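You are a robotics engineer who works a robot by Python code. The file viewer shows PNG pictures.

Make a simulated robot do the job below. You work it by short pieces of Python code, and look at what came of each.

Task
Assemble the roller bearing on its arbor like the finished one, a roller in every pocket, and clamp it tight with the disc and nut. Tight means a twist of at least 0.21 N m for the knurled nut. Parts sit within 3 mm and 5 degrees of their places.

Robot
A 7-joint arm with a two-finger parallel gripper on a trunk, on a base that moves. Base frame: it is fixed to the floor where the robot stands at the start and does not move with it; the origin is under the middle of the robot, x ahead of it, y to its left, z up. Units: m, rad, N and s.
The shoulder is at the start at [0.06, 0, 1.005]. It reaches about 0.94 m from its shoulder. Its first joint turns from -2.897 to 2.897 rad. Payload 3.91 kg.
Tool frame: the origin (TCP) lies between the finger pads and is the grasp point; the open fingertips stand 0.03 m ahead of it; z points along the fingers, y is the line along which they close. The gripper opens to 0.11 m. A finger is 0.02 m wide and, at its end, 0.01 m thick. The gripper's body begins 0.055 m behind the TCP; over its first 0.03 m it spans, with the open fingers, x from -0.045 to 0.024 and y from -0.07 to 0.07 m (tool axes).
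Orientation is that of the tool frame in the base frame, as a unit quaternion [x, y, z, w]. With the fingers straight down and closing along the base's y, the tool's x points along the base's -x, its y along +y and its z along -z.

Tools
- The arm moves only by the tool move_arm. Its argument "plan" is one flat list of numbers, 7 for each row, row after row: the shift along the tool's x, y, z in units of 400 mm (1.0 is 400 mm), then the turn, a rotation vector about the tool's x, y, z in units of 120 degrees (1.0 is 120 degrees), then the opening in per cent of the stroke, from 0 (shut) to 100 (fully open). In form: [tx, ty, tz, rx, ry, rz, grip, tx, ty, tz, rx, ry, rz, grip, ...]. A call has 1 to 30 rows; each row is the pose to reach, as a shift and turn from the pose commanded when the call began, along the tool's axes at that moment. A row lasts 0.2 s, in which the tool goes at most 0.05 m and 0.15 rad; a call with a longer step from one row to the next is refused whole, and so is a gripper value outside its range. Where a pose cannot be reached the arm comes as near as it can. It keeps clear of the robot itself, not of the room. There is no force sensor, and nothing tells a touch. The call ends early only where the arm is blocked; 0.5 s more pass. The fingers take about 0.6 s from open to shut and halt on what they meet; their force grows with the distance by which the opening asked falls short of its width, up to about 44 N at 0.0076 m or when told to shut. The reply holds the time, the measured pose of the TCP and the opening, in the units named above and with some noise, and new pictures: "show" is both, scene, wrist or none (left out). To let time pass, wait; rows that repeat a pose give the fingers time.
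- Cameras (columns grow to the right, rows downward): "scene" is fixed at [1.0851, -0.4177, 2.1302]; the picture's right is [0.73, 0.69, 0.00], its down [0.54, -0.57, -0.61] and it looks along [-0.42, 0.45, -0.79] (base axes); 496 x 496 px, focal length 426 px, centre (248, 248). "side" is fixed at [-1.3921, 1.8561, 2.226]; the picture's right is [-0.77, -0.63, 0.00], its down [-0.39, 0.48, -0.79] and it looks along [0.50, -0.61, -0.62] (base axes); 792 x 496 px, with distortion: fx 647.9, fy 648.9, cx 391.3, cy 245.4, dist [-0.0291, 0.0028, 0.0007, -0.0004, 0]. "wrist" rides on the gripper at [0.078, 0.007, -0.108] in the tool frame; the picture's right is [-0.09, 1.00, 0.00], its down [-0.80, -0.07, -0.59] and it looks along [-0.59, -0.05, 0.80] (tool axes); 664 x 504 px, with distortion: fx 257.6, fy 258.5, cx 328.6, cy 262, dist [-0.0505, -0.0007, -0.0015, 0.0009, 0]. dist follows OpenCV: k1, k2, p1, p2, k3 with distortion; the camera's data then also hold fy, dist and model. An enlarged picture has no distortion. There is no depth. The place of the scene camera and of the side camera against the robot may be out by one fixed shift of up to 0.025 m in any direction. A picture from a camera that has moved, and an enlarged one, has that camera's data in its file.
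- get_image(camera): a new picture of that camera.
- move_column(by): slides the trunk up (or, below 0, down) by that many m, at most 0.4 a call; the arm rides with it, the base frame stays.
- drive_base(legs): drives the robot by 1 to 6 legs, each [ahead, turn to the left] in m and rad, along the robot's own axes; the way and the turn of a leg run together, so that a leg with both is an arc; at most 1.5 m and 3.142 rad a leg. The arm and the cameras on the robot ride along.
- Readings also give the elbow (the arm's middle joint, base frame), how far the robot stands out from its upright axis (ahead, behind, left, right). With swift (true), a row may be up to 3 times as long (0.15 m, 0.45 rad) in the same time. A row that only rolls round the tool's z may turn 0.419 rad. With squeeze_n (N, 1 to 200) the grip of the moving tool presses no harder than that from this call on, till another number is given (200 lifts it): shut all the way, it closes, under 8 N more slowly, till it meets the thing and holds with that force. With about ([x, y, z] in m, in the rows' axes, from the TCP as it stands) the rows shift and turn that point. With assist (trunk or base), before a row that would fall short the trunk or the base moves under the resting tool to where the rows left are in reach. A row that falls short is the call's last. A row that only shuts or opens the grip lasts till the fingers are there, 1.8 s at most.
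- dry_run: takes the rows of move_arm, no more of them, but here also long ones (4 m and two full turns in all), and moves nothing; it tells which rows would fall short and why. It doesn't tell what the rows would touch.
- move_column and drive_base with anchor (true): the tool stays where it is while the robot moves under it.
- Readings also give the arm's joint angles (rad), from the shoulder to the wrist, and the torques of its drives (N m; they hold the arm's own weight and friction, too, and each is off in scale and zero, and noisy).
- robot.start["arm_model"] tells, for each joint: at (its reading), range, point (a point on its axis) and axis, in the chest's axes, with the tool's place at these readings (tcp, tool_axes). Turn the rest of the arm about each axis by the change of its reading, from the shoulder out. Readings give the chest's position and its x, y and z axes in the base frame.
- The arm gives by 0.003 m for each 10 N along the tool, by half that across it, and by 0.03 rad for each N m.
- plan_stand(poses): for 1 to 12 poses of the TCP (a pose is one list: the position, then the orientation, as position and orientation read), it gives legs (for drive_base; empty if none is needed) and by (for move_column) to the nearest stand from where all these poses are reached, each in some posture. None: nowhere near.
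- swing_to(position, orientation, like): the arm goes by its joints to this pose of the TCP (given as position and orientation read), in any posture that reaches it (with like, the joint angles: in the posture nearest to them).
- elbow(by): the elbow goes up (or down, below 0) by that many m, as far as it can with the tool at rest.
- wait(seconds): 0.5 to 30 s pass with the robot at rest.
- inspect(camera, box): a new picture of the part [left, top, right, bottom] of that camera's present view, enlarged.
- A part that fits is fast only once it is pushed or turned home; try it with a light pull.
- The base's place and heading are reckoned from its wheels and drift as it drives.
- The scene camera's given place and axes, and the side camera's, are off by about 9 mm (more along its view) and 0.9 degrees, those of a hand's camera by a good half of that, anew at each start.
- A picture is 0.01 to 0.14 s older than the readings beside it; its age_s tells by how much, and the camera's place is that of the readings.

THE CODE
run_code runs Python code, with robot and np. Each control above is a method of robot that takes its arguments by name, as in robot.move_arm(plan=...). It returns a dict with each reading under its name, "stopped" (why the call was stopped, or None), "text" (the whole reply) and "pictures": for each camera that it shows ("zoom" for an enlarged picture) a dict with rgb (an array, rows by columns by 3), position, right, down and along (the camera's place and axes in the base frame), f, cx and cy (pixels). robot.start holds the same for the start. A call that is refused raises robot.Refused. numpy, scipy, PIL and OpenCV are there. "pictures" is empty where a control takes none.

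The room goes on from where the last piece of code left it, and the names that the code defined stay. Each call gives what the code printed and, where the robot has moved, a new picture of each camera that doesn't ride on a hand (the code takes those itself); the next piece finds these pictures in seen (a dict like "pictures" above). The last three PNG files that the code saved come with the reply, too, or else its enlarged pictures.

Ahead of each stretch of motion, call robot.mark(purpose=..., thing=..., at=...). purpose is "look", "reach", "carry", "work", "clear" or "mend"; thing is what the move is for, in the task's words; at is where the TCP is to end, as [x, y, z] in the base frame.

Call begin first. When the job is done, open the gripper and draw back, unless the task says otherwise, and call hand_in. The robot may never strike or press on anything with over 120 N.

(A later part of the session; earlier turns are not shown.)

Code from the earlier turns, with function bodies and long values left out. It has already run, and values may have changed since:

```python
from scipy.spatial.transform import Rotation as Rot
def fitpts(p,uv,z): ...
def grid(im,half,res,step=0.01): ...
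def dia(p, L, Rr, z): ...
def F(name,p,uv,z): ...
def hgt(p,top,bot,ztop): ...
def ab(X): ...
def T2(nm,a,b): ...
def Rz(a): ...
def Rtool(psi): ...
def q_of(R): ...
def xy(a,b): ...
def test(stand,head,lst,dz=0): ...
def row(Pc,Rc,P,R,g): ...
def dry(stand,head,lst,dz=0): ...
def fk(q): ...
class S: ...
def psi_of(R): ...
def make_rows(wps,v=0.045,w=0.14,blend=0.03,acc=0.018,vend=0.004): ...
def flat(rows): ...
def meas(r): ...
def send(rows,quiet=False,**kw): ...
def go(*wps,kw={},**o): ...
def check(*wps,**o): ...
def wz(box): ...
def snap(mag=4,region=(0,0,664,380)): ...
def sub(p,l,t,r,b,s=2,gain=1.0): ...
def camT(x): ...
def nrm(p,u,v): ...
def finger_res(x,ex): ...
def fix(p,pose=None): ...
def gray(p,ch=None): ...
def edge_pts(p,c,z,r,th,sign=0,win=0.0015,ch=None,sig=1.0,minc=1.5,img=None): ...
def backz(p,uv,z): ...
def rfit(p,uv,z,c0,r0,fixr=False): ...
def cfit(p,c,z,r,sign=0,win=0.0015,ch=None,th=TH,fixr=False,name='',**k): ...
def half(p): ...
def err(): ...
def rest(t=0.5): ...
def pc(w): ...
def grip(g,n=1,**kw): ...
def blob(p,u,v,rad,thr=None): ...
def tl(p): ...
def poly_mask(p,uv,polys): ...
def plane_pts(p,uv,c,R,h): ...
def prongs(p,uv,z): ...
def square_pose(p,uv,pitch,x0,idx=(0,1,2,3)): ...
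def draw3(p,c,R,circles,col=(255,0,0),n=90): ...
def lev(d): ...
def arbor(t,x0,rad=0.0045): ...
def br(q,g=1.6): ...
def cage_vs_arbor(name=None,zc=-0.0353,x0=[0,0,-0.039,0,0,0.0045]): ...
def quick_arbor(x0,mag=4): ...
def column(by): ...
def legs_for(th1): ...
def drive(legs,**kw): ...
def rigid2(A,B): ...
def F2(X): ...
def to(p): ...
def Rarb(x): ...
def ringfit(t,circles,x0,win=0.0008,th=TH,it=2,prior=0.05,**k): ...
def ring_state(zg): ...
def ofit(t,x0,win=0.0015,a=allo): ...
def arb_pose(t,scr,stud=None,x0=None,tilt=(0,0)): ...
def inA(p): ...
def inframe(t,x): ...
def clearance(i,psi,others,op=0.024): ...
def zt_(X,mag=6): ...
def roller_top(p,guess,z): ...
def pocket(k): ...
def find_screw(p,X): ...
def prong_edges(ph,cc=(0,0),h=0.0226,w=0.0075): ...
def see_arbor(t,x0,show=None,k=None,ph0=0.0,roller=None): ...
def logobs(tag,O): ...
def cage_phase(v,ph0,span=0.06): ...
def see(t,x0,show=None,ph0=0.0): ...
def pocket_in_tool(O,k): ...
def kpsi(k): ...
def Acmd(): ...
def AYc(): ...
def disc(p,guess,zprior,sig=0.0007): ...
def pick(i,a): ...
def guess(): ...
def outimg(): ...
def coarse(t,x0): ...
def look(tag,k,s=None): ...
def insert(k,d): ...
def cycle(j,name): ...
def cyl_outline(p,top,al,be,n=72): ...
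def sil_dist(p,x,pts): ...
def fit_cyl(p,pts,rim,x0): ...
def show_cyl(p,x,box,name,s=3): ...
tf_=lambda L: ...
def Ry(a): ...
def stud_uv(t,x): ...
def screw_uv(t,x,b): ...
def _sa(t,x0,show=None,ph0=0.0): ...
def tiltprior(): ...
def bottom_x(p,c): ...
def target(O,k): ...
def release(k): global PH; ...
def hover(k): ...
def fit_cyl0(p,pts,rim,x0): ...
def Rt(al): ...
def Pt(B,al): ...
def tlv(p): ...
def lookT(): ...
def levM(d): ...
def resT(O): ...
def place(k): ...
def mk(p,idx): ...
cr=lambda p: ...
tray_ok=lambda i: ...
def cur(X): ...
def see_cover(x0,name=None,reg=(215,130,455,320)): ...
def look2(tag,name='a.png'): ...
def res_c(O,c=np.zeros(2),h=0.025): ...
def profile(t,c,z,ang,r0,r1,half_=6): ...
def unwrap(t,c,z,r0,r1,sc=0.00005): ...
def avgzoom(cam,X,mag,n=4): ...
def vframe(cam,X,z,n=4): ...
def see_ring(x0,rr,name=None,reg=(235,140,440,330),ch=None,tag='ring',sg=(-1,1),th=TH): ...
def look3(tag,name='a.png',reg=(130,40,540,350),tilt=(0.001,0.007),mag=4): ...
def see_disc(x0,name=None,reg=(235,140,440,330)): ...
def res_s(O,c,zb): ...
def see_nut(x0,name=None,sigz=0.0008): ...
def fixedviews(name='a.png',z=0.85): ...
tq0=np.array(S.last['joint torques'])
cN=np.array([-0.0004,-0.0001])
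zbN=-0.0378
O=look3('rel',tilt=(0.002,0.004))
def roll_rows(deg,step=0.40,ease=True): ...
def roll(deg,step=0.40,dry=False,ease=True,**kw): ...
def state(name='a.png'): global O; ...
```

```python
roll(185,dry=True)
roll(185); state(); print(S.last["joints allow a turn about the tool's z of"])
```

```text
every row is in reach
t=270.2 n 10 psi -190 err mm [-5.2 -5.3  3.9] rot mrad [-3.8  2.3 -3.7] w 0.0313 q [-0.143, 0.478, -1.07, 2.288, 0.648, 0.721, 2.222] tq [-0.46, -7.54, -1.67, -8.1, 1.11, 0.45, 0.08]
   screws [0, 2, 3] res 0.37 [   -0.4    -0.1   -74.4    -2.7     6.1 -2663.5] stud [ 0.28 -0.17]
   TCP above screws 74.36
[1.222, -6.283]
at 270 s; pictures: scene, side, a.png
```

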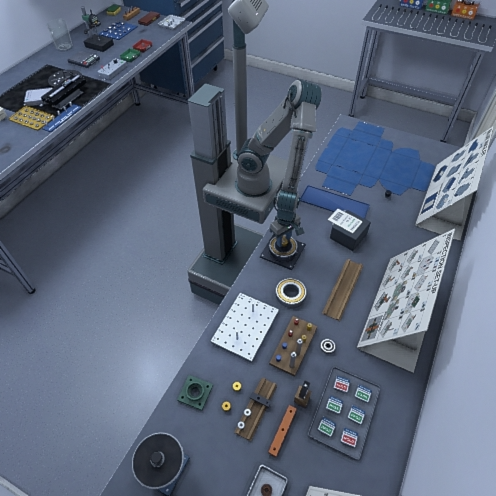

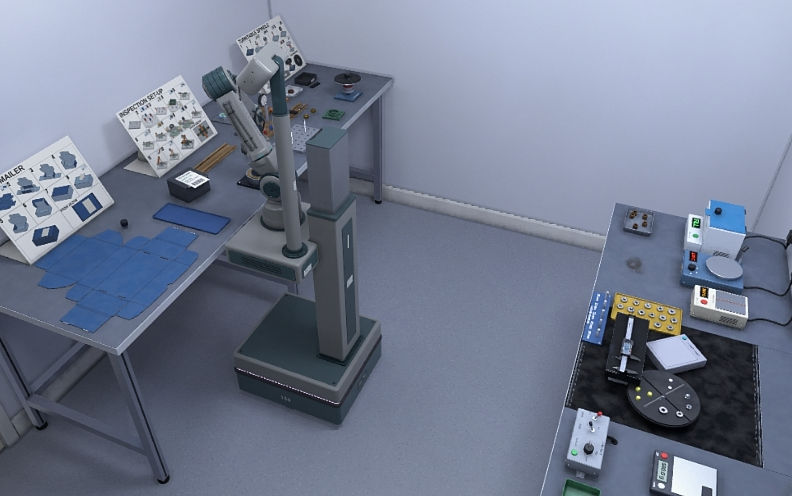

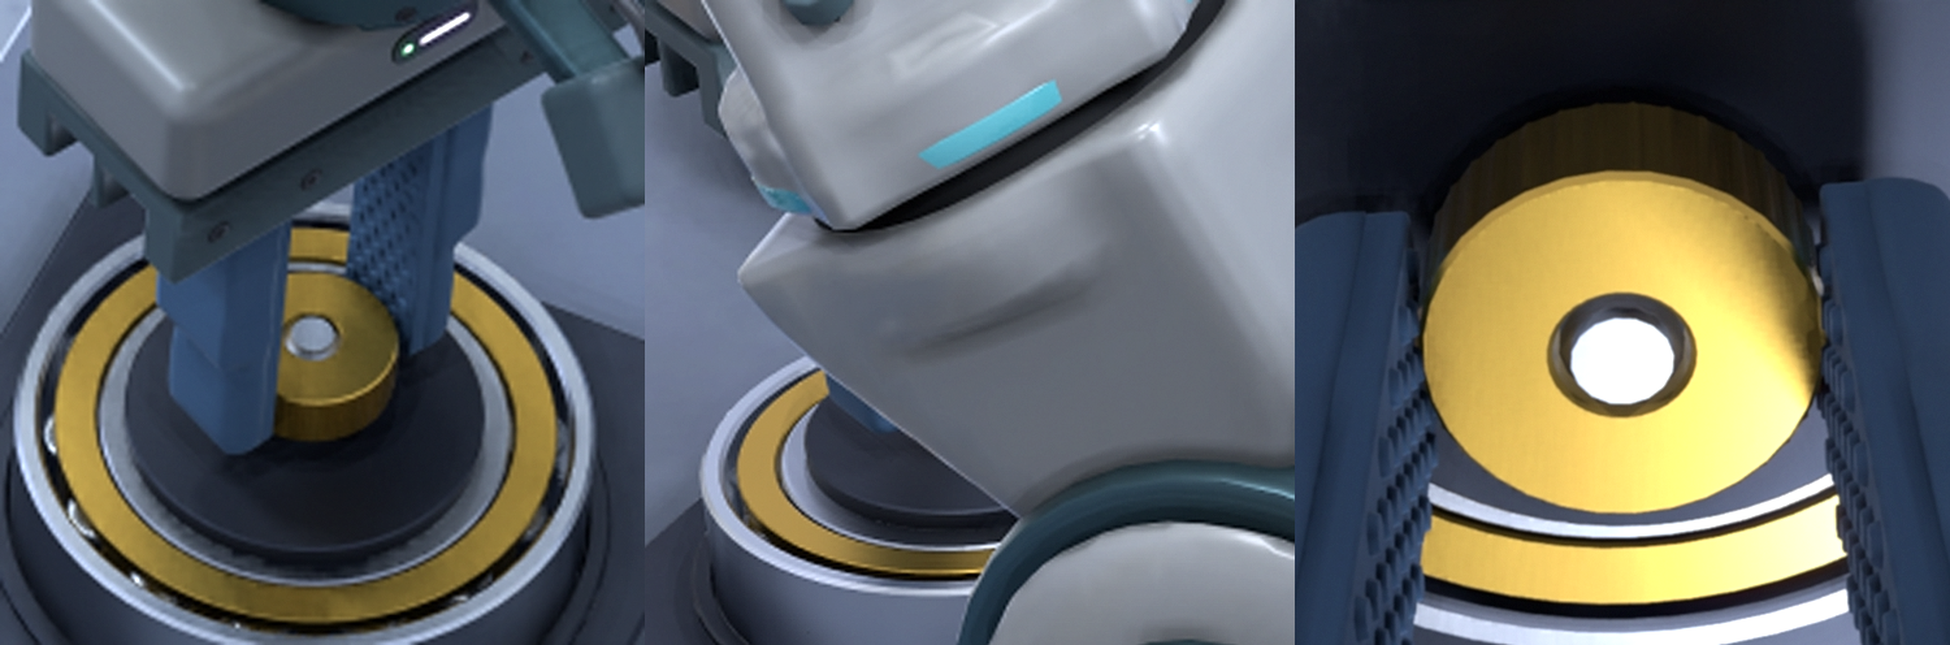

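```python
def back(deg,shift,g=pc(0.046),dry=False):
    """let go, then turn back; the shift (base frame) is made in the first, short row"""
    a=np.radians(deg); n=int(np.ceil((a-0.14)/0.41+0.5)); w=np.ones(n); w[-1]=0.5; th=-np.r_[0.14,0.14+np.cumsum((a-0.14)*w/w.sum())]
    sh=S.R.T@np.array(shift)/0.4
    plan=[0,0,0,0,0,0,g]+[float(v) for t_ in th for v in (*sh,0,0,np.degrees(t_)/120,g)]
    if dry: print(robot.dry_run(plan=plan)['text'][:500]); return
    r=robot.move_arm(plan=plan); S.P=S.P+shift; S.R=S.R@Rz(th[-1]); S.g=g; S.last=r; S.psi+=deg; p,R=meas(r)
    print('t=%.1f'%r['time_s'],'back n',len(th),'psi %.0f'%S.psi,'err mm',np.round((p-S.P)*1e3,1),'rot mrad',np.round(Rot.from_matrix(R@S.R.T).as_rotvec()*1e3,1),'w',r['width'],'q',r['joint angles'],'tq',r['joint torques'])
    if r['stopped']: print(r['text']); raise RuntimeError('stopped')
def nut_height():
    global O
    O=look3(None,name=None,tilt=(0.001,0.004)); x=see_nut([O['x'][0]+0.0004,O['x'][1],O['x'][2]+S.hn],sigz=0.002)
    # height from the nut's ray and the stud's axis
    p=S.t; ax=O['x'][:3]+Rarb(O['x'])@[0,0,0.05]+[-0.0004,0,0]; c=np.array(p['position']); z=c[2]+(x[2]-c[2])*(ax[0]-c[0])/(x[0]-c[0])
    S.hn=z-O['x'][2]; print('   nut top above screws: by size %.2f, by ray %.2f; grip depth %.1f; axis in hand'%((x[2]-O['x'][2])*1e3,S.hn*1e3,(z+0.0304)*1e3),np.round(ax[:2]*1e3,1)); return ax
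S.hn=0.052; nut_height()
back(305,np.array([0.0003,-0.0013,0.0]),dry=True)
robot.mark(purpose='work',thing='knurled nut',at=[float(S.P[0]),float(S.P[1]),0.881])
back(305,np.array([0.0003,-0.0013,0.0])); ax=nut_height(); fixedviews()
```

```text
screws [0, 2, 3] res 0.31 [   -0.4    -0.1   -74.4    -2.9     5.7 -2663.5] stud [ 0.27 -0.14]
  nut [  0.39  -0.03 -22.39] med 0.01 117
   nut top above screws: by size 51.97, by ray 53.36; grip depth 9.4; axis in hand [-0.5  0. ]
every row is in reach
t=274.0 back n 15 psi 115 err mm [-1.3 -3.7  1.5] rot mrad [ 0.   0.  -4.4] w 0.046 q [0.911, 0.276, 0.154, 2.286, -0.075, 0.585, -2.407] tq [0.16, -8.27, 0.06, -7.63, 0.18, 0.09, 0.09]
   screws [0, 3] res 0.00 [    1.1     0.6   -72.5     1.      4.  -1700. ] stud [ 0.02 -0.3 ]
  nut [  1.77   0.55 -20.37] med 0.05 117
   nut top above screws: by size 52.13, by ray 53.40; grip depth 11.3; axis in hand [0.9 0.6]
at 274 s; pictures: scene, side, a.png
```

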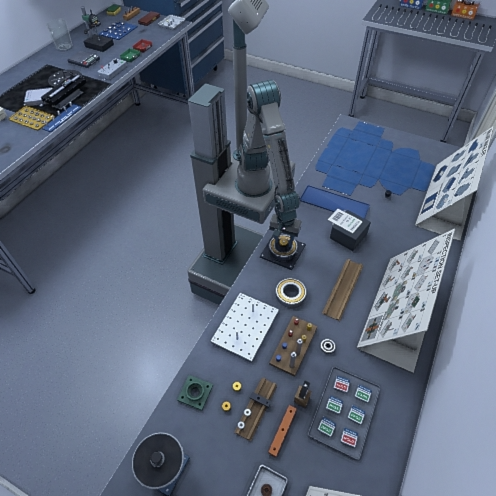

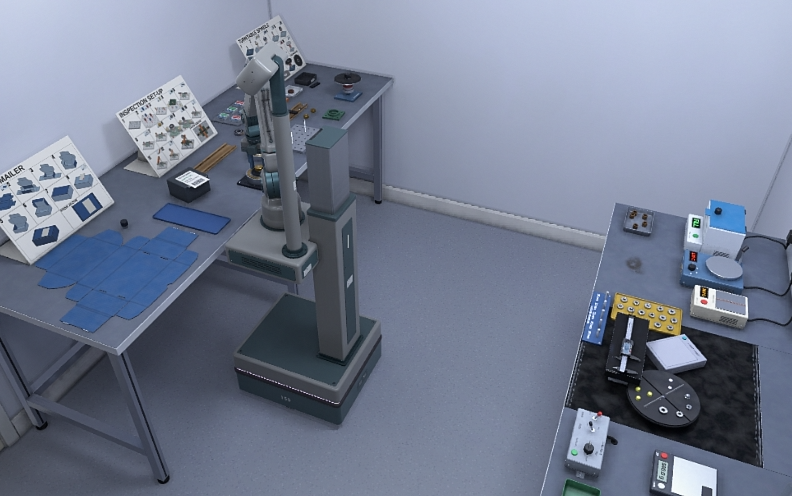

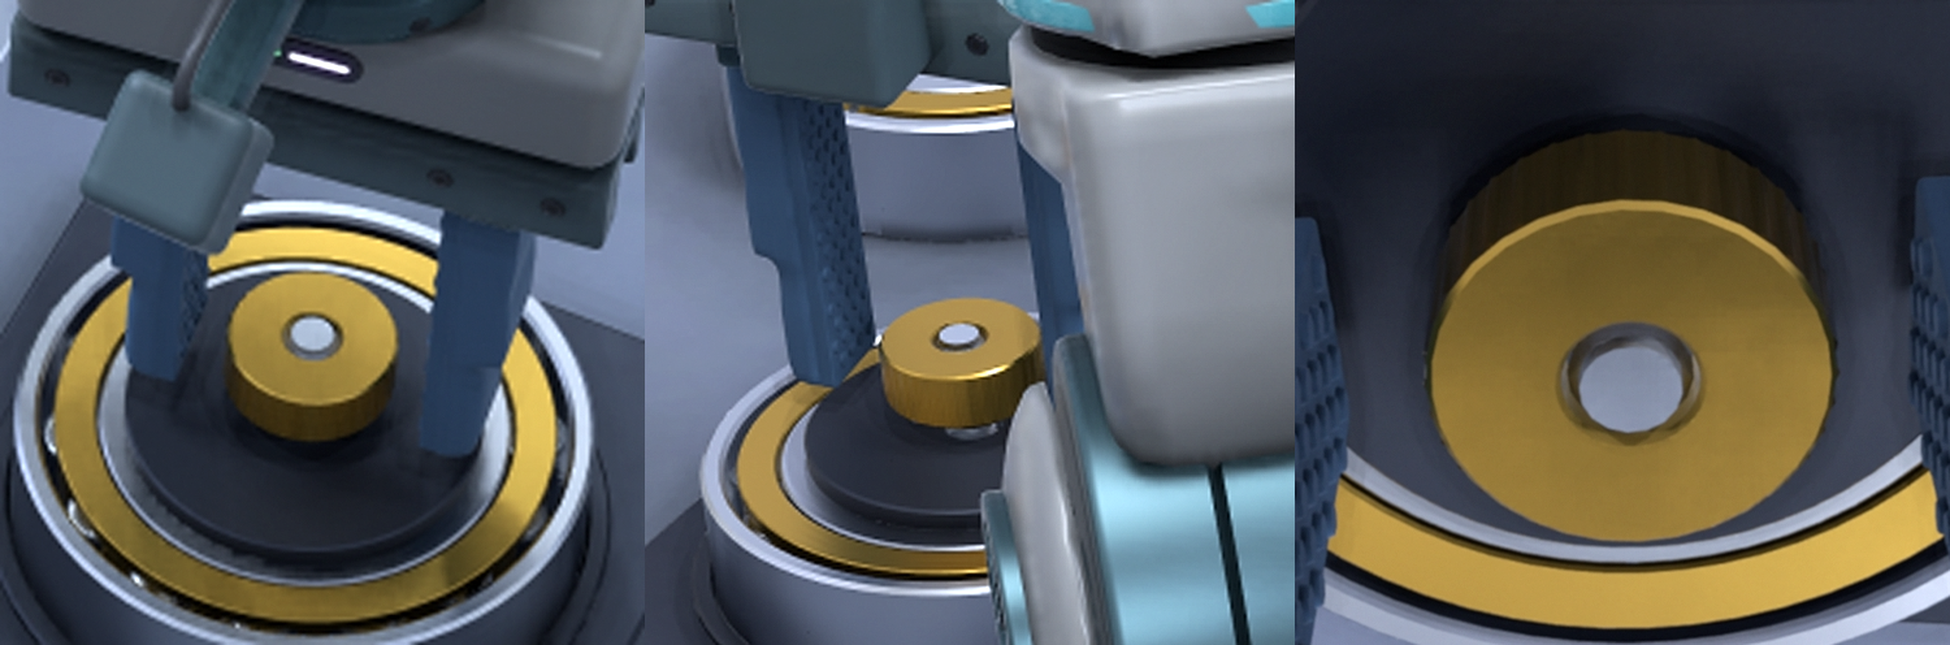

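```python
grip(0,squeeze_n=16); roll(305); S.hn-=0.00127; ax=nut_height(); fixedviews()
```

```text
t=275.6 n 1 cmd [0.4578 0.4282 0.8809] err mm [-3.9 -3.4  2.5] rot mrad [-5.5 -1.2 -7.1] w 0.0313 q [0.908, 0.271, 0.15, 2.292, -0.079, 0.578, -2.402] tq [-0.02, -8.79, 0.1, -7.3, 0.0, -0.1, 0.09] chest [0.0765, 0.574, 1.0039] 
t=279.4 n 15 psi -190 err mm [-3.1 -3.8  1.3] rot mrad [ 1.6 -4.2 -5.7] w 0.0314 q [-0.117, 0.468, -1.04, 2.292, 0.648, 0.703, 2.227] tq [-0.44, -8.9, -4.27, -7.61, 0.03, 0.88, 0.07]
   screws [0, 2, 3] res 0.17 [    1.2     0.1   -71.8     2.4     3.  -2658.7] stud [ 0.46 -0.22]
  nut [  1.5   -0.04 -20.76] med 0.05 117
   nut top above screws: by size 51.07, by ray 51.86; grip depth 10.4; axis in hand [ 1. -0.]
at 279 s; pictures: scene, side, a.png
```

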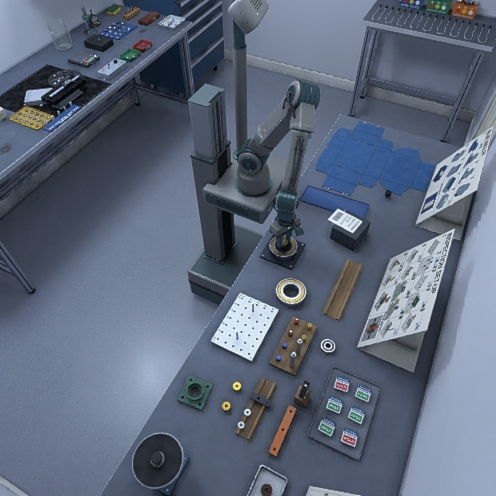

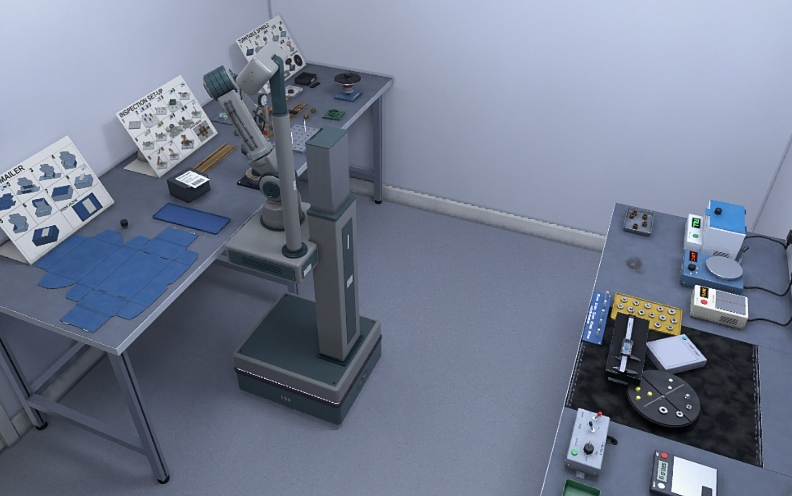

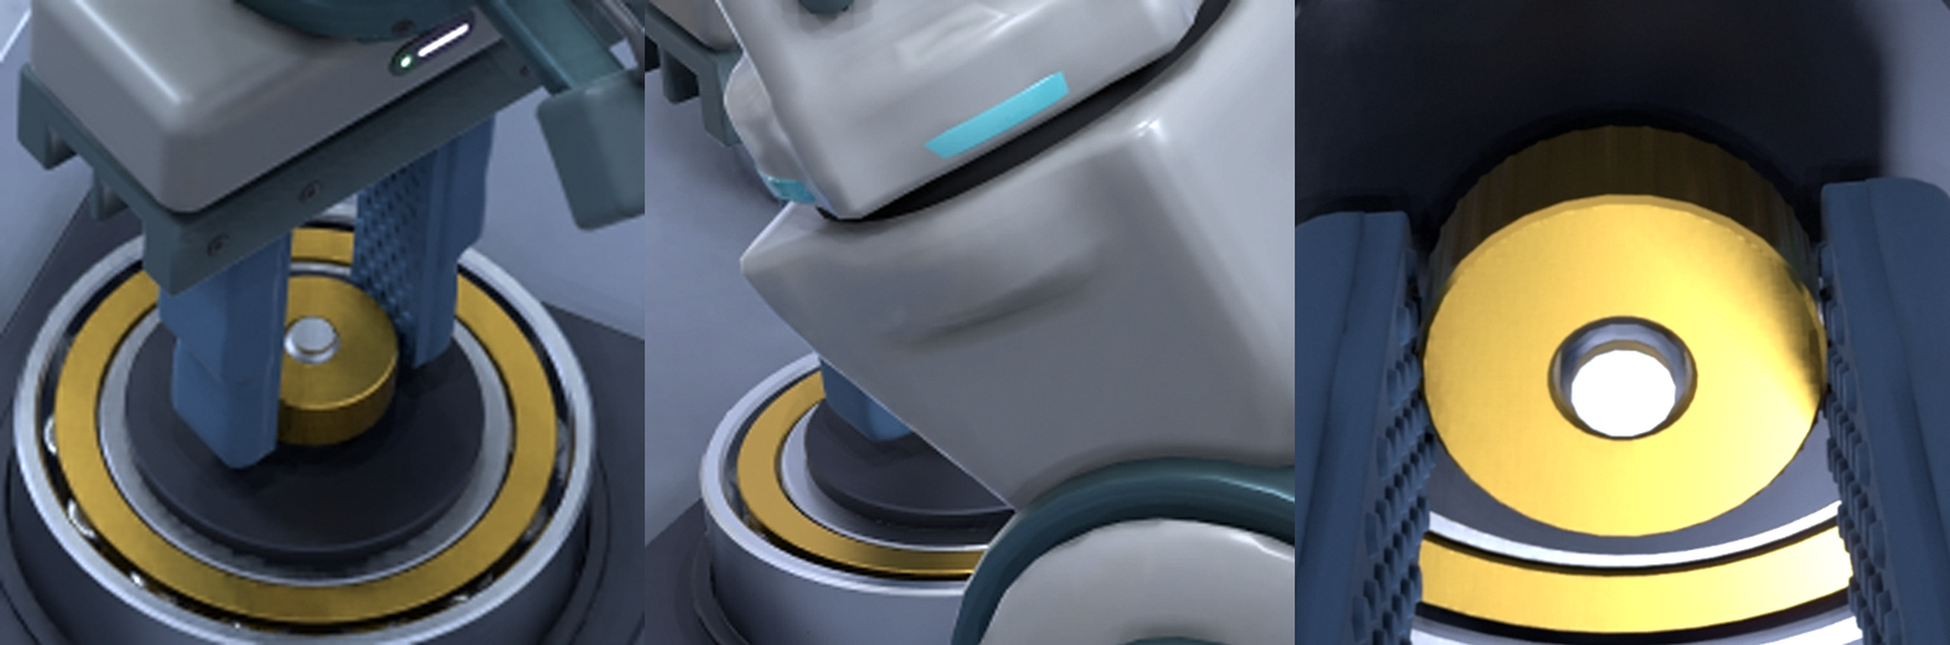

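```python
print(meas(S.last)[0]-S.P)
robot.mark(purpose='work',thing='knurled nut',at=[float(v) for v in S.P+np.array([0,0,-0.0012])])
back(305,np.array([0,0,-0.0012]))
ax=nut_height()
fixedviews()
```

```text
[-0.0031 -0.0038  0.0013]
t=284.0 back n 15 psi 115 err mm [-2.7 -3.   1.9] rot mrad [-2.1 -3.4 -6. ] w 0.0463 q [0.923, 0.278, 0.169, 2.29, -0.084, 0.576, -2.396] tq [0.55, -8.4, 0.3, -7.76, 0.1, 0.09, 0.09]
   screws [0, 3] res 0.00 [    1.2     0.9   -71.4     1.      4.  -1700.1] stud [ 0.17 -0.38]
  nut [  1.52   0.7  -20.15] med 0.01 117
   nut top above screws: by size 51.26, by ray 52.02; grip depth 11.0; axis in hand [1.  0.8]
at 284 s; pictures: scene, side, a.png
```

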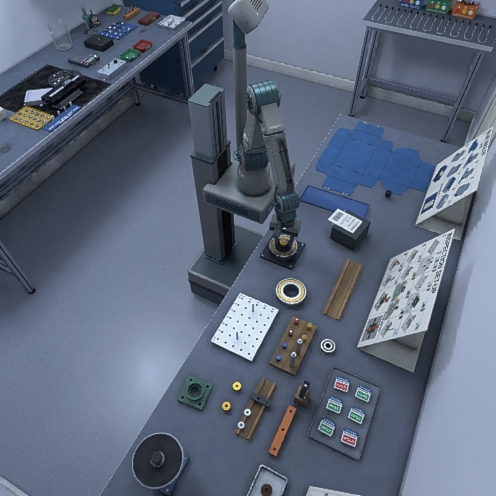

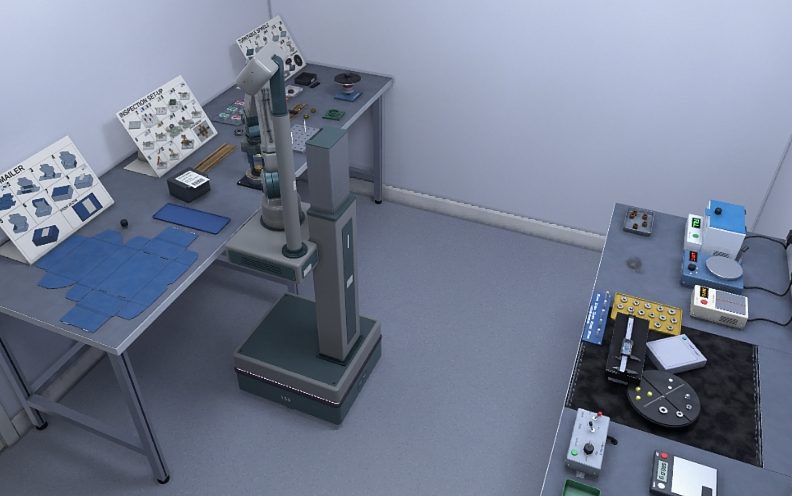

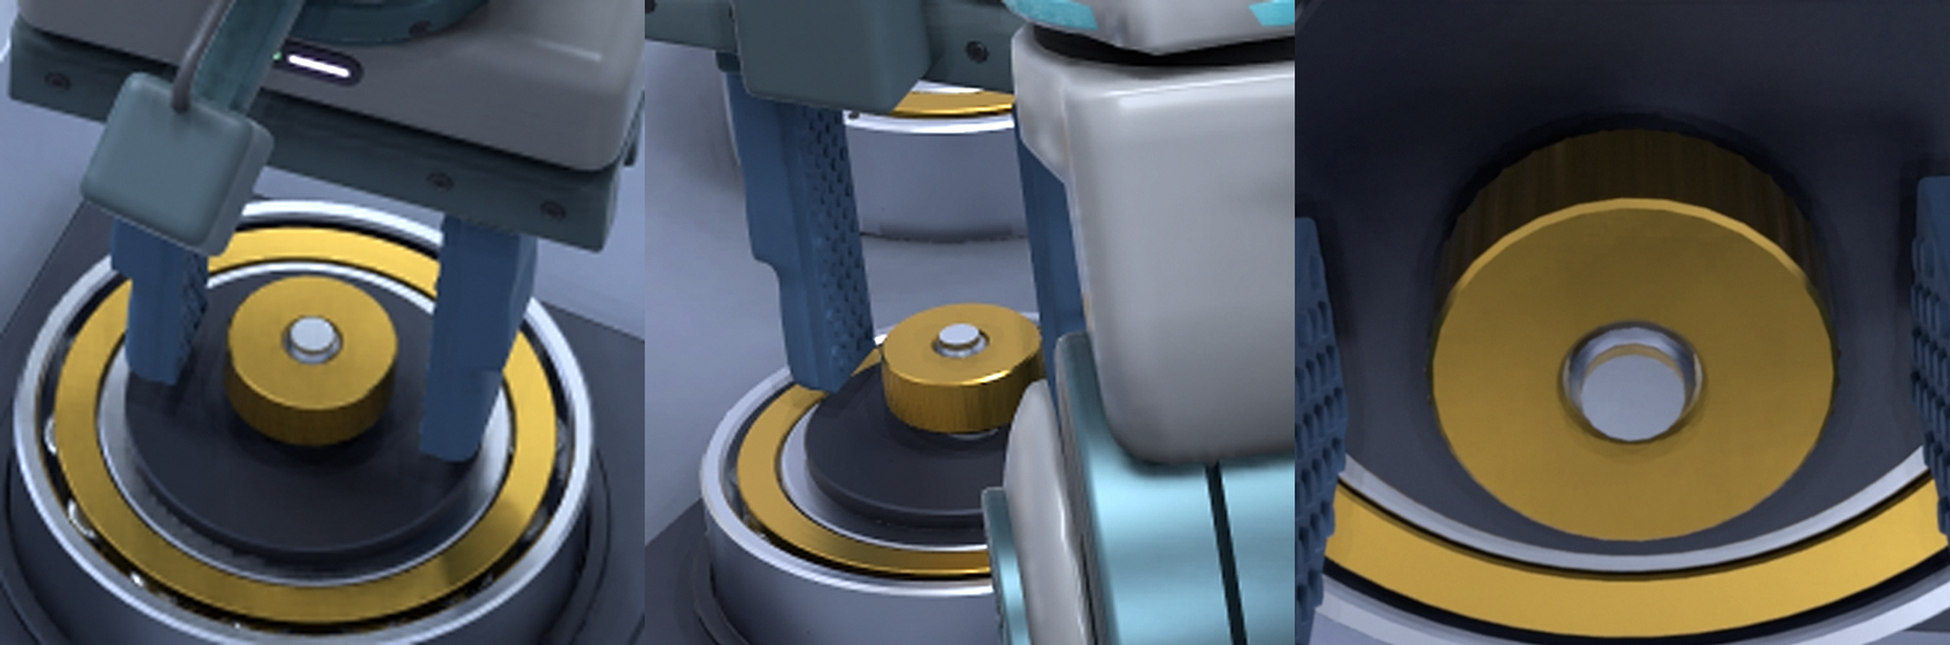

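```python
robot.mark(purpose='work',thing='knurled nut',at=[float(v) for v in S.P])
grip(0,squeeze_n=16)
roll(305); S.hn-=0.00127; ax=nut_height(); fixedviews()
```

```text
t=285.7 n 1 cmd [0.4578 0.4282 0.8797] err mm [-2.2 -5.   2.6] rot mrad [-2.1 -3.4 -6. ] w 0.0312 q [0.925, 0.276, 0.168, 2.29, -0.086, 0.579, -2.396] tq [0.71, -8.41, 0.38, -7.48, 0.13, 0.06, 0.01] chest [0.0765, 0.5741, 1.0039] 
t=289.1 n 15 psi -190 err mm [-3.  -2.1  1.6] rot mrad [ 0.2  2.  -9.7] w 0.0312 q [-0.117, 0.476, -1.038, 2.288, 0.651, 0.709, 2.224] tq [0.45, -7.13, -4.14, -7.12, 0.34, -0.02, 0.11]
   screws [0, 2, 3] res 0.27 [    0.9     0.    -70.7    -1.2     4.5 -2660.8] stud [ 0.4  -0.04]
  nut [  1.71  -0.07 -21.46] med 0.01 117
   nut top above screws: by size 49.29, by ray 50.73; grip depth 10.4; axis in hand [0.7 0.1]
at 289 s; pictures: scene, side, a.png
```

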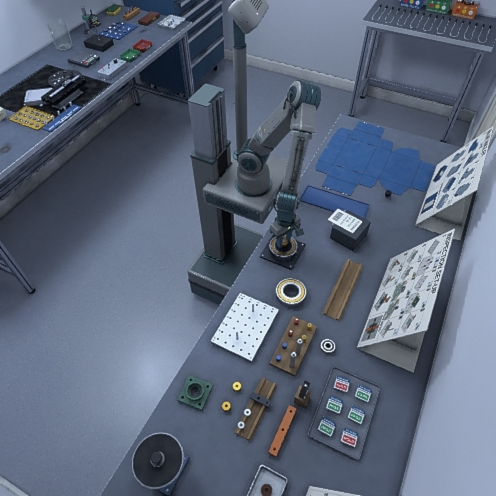

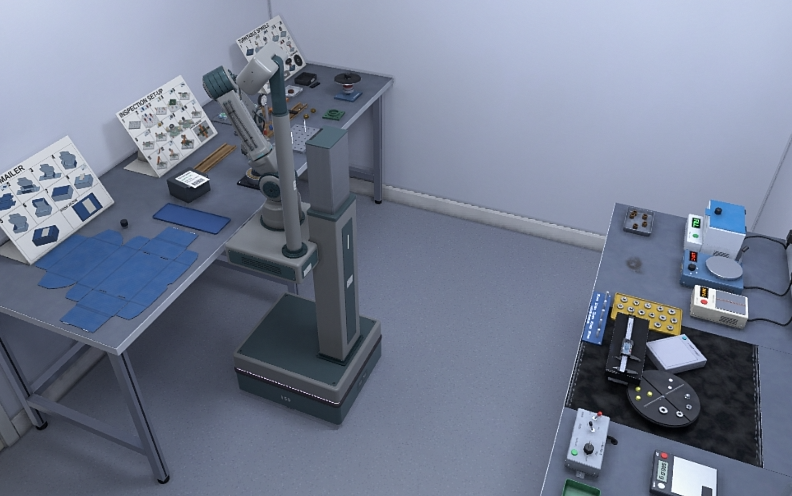

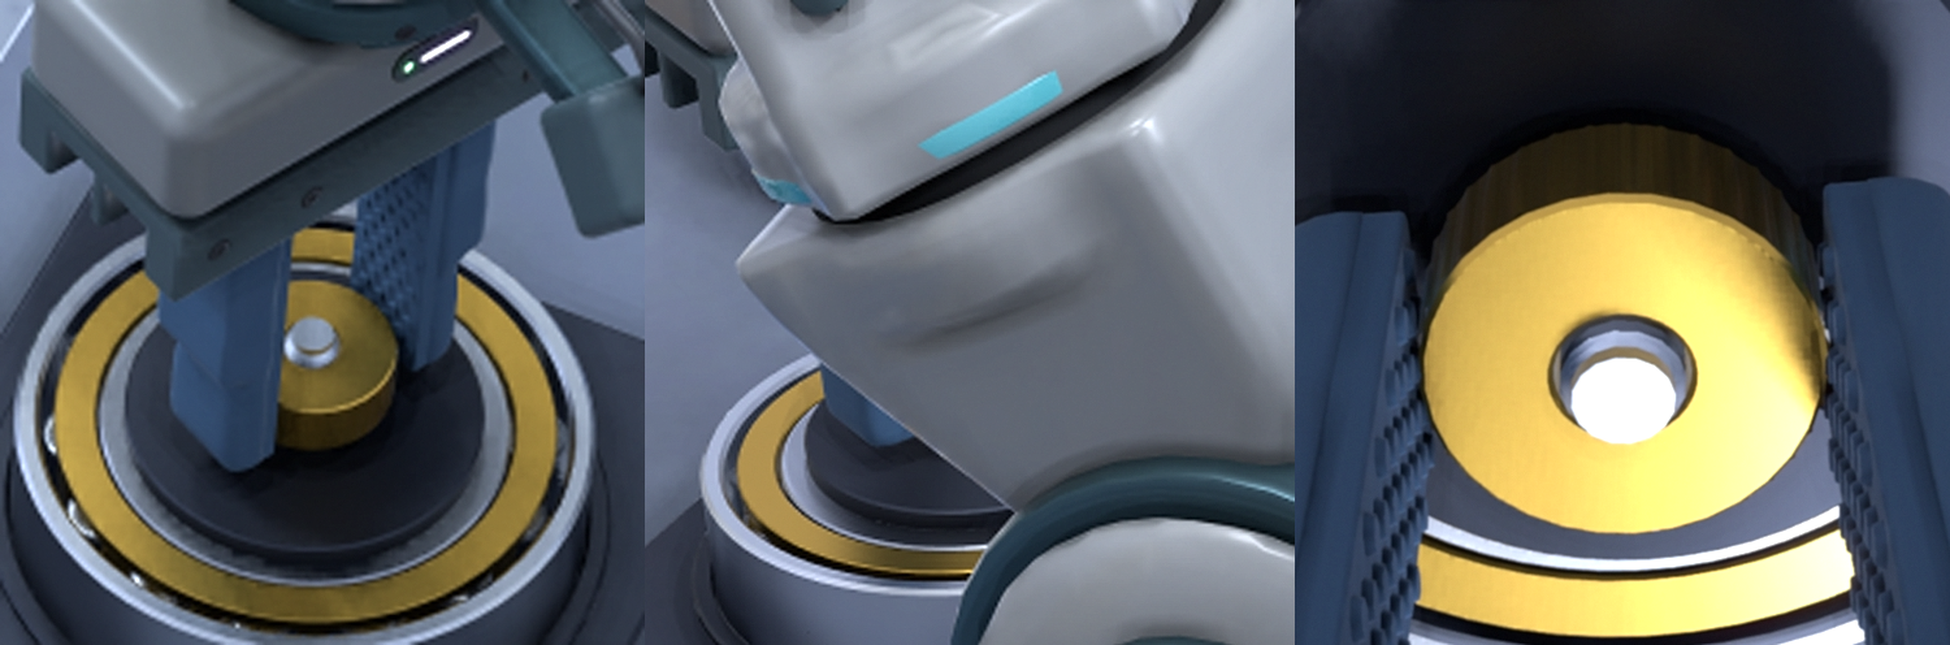

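```python
def tq7(n=12):
    T=[];Y=[]
    for i in range(n):
        r=robot.get_image(camera='wrist')
        if 'joint torques' not in r: print(r.keys()); return
        T.append(r['joint torques']); p,R=meas(r); Y.append(Rot.from_matrix(R@S.R.T).as_rotvec()[2])
    T=np.array(T); print('tq mean',np.round(T.mean(0),3),'sd7 %.3f'%T[:,6].std(),'yaw mrad %.1f'%(np.mean(Y)*1e3),'t',r['time_s'])
    return T[:,6].mean()
tq7()
```

```text
dict_keys(['stopped', 'text', 'taken', 'pictures'])
at 289 s; pictures: none, as the robot has not moved
```

```python
robot.mark(purpose='work',thing='knurled nut',at=[float(v) for v in S.P+np.array([0,0,-0.0012])])
back(305,np.array([0,0,-0.0012]))
ax=nut_height()
fixedviews('b.png')
assert np.abs(ax[:2]).max()<0.003
grip(0,squeeze_n=16)
roll(305); S.hn-=0.00127; ax=nut_height(); fixedviews()
```

```text
t=293.0 back n 15 psi 115 err mm [-4.7 -2.9  2.6] rot mrad [-1.1 -1.7 -6. ] w 0.0456 q [0.934, 0.279, 0.18, 2.293, -0.096, 0.571, -2.386] tq [0.06, -8.11, 0.3, -7.0, 0.1, 0.05, 0.11]
   screws [0, 3] res 0.00 [    0.9    -0.1   -70.4     1.      4.  -1700.8] stud [ 0.01 -0.36]
  nut [  1.13  -0.12 -20.33] med 0.00 117
   nut top above screws: by size 50.08, by ray 50.75; grip depth 10.7; axis in hand [ 0.7 -0.1]
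t=295.0 n 1 cmd [0.4578 0.4282 0.8785] err mm [-4.7 -2.8  2.2] rot mrad [-1.1 -1.7 -6. ] w 0.0313 q [0.932, 0.281, 0.18, 2.293, -0.096, 0.571, -2.386] tq [0.46, -8.23, 0.22, -7.43, -0.02, 0.13, 0.16] chest [0.0765, 0.5741, 1.0041] 
t=298.4 n 15 psi -190 err mm [-2.5 -2.5  1.3] rot mrad [ 0.   0.  -9.7] w 0.0313 q [-0.11, 0.476, -1.03, 2.293, 0.656, 0.698, 2.22] tq [0.23, -8.32, -4.67, -9.99, 0.69, -0.85, 0.12]
   screws [0, 2, 3] res 0.12 [    0.7    -0.    -69.1     0.5     4.  -2661.9] stud [ 0.4  -0.23]
  nut [  1.04  -0.05 -20.56] med 0.01 117
   nut top above screws: by size 48.52, by ray 49.37; grip depth 10.7; axis in hand [ 0.5 -0.1]
at 298 s; pictures: scene, side, b.png, a.png
```

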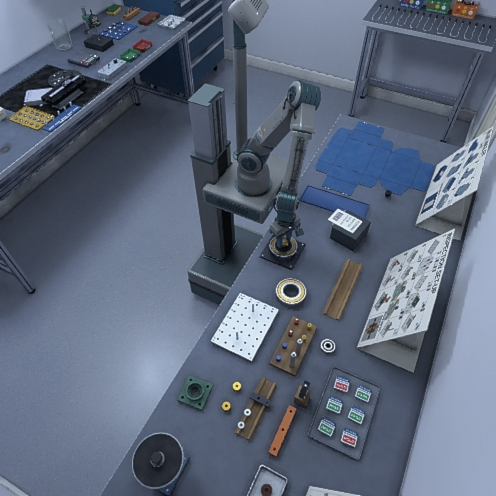

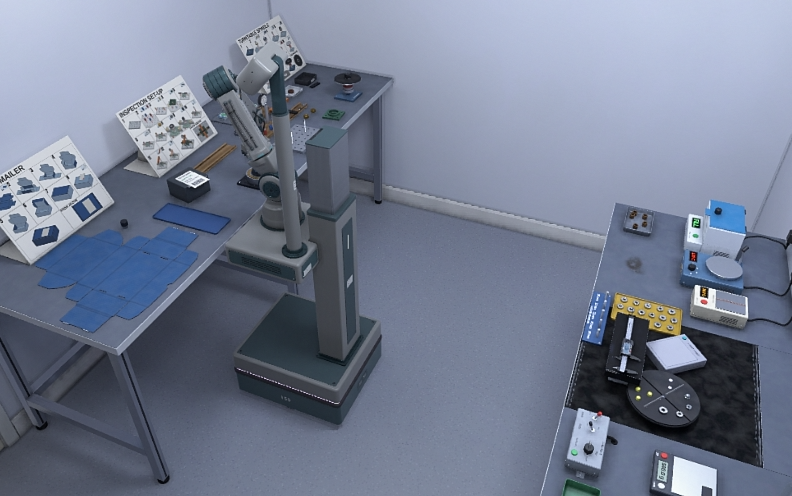

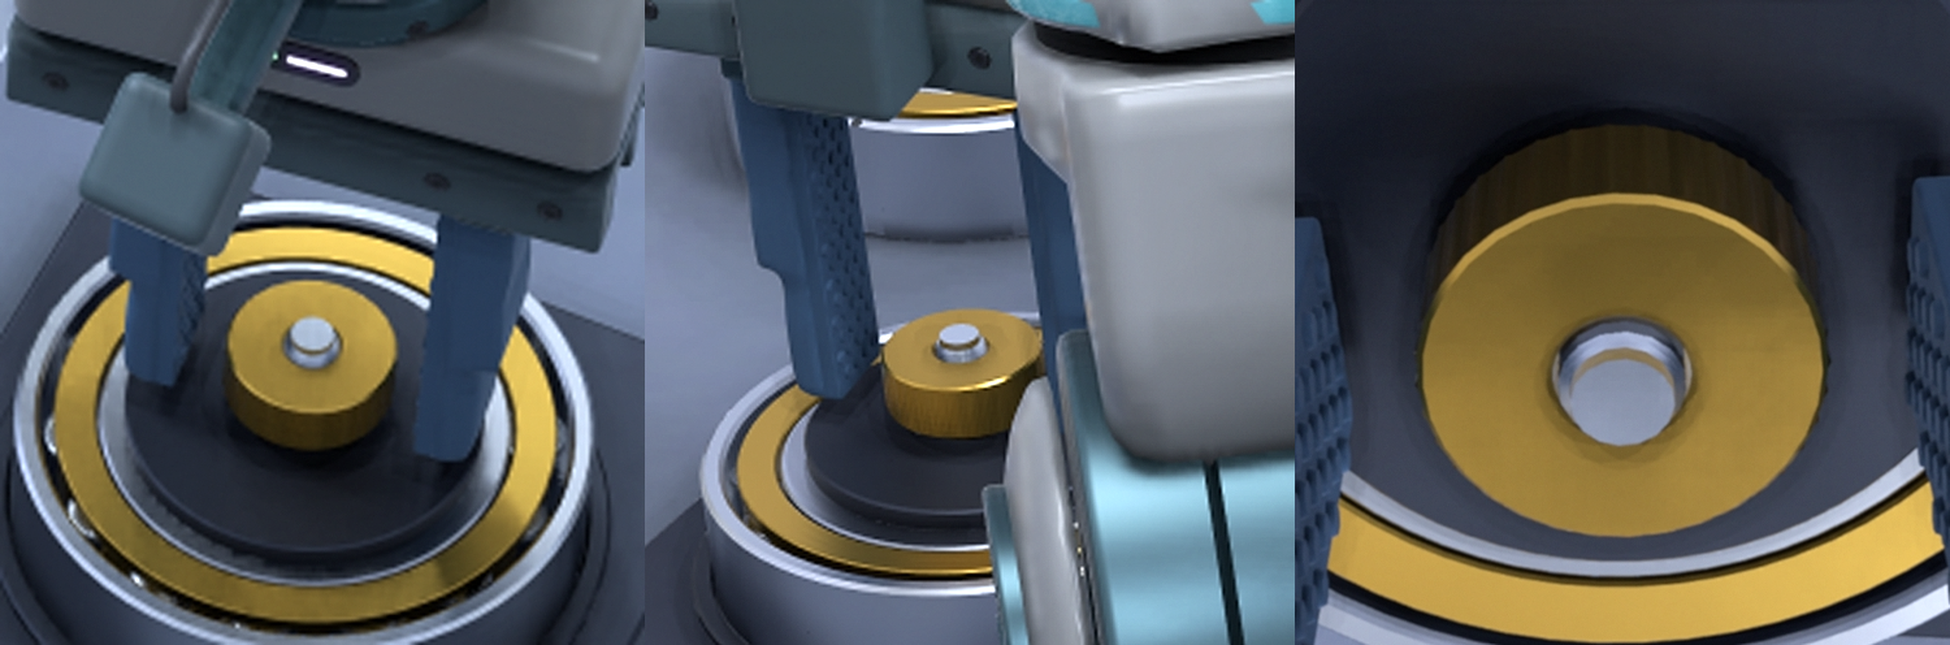

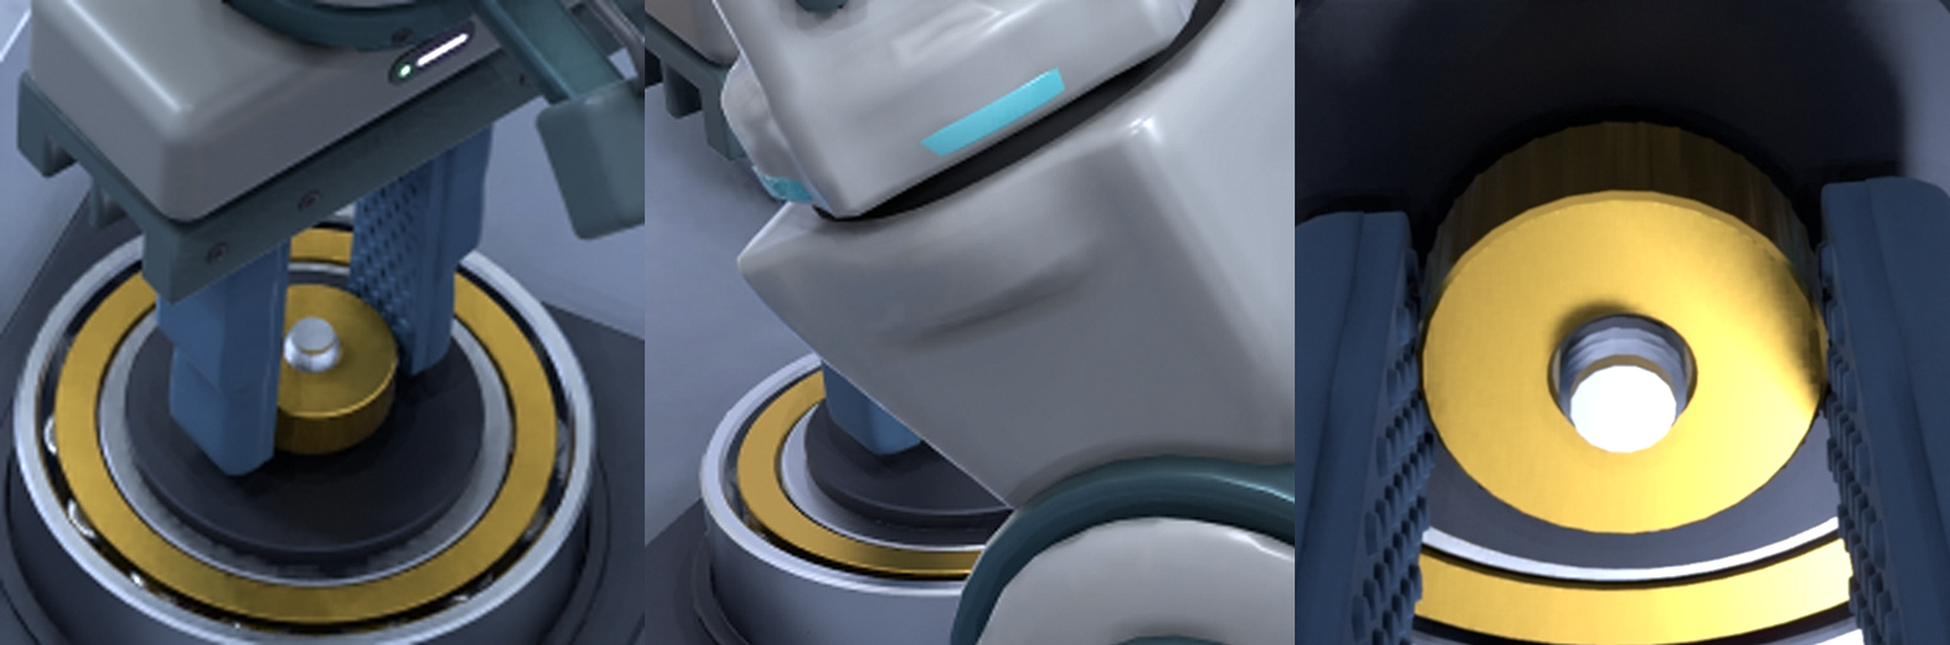

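```python
robot.mark(purpose='work',thing='knurled nut',at=[float(v) for v in S.P+np.array([0,0,-0.0010])])
back(305,np.array([0,0,-0.0010]))
ax=nut_height()
fixedviews('b.png')
assert np.abs(ax[:2]).max()<0.003
grip(0,squeeze_n=20)
roll(150); S.hn-=0.0006; ax=nut_height(); fixedviews()
```

```text
t=302.2 back n 15 psi 115 err mm [-3.4 -3.1  1.5] rot mrad [ 1.7 -1.1 -6. ] w 0.0462 q [0.949, 0.283, 0.194, 2.292, -0.096, 0.572, -2.389] tq [0.39, -8.41, 0.3, -7.56, 0.19, 0.02, 0.12]
   screws [0, 3] res 0.00 [    1.     -0.2   -69.7     1.      4.  -1701.3] stud [ 0.19 -0.33]
  nut [  1.53  -0.45 -21.28] med 0.00 117
   nut top above screws: by size 48.39, by ray 49.49; grip depth 10.2; axis in hand [ 0.8 -0.2]
t=303.6 n 1 cmd [0.4578 0.4282 0.8775] err mm [-3.1 -2.9  1.2] rot mrad [ 1.7 -1.1 -6. ] w 0.0313 q [0.948, 0.283, 0.194, 2.292, -0.096, 0.572, -2.389] tq [0.65, -8.34, 0.39, -7.13, 0.08, -0.08, 0.11] chest [0.0765, 0.5741, 1.0043] 
t=305.6 n 8 psi -35 err mm [-4.  -2.6  0.7] rot mrad [-2.5 -1.3 -6.7] w 0.0313 q [0.442, 0.295, -0.37, 2.297, 0.194, 0.574, -0.042] tq [1.56, -8.61, -2.76, -8.16, -0.23, -0.55, 0.12]
   screws [0, 1, 2] res 0.25 [  0.9   0.1 -69.    2.8   4.9 920.3] stud [-0.1   0.14]
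  nut [  1.63  -0.08 -21.32] med 0.01 117
   nut top above screws: by size 47.68, by ray 49.07; grip depth 10.5; axis in hand [ 0.7 -0. ]
at 306 s; pictures: scene, side, b.png, a.png
```

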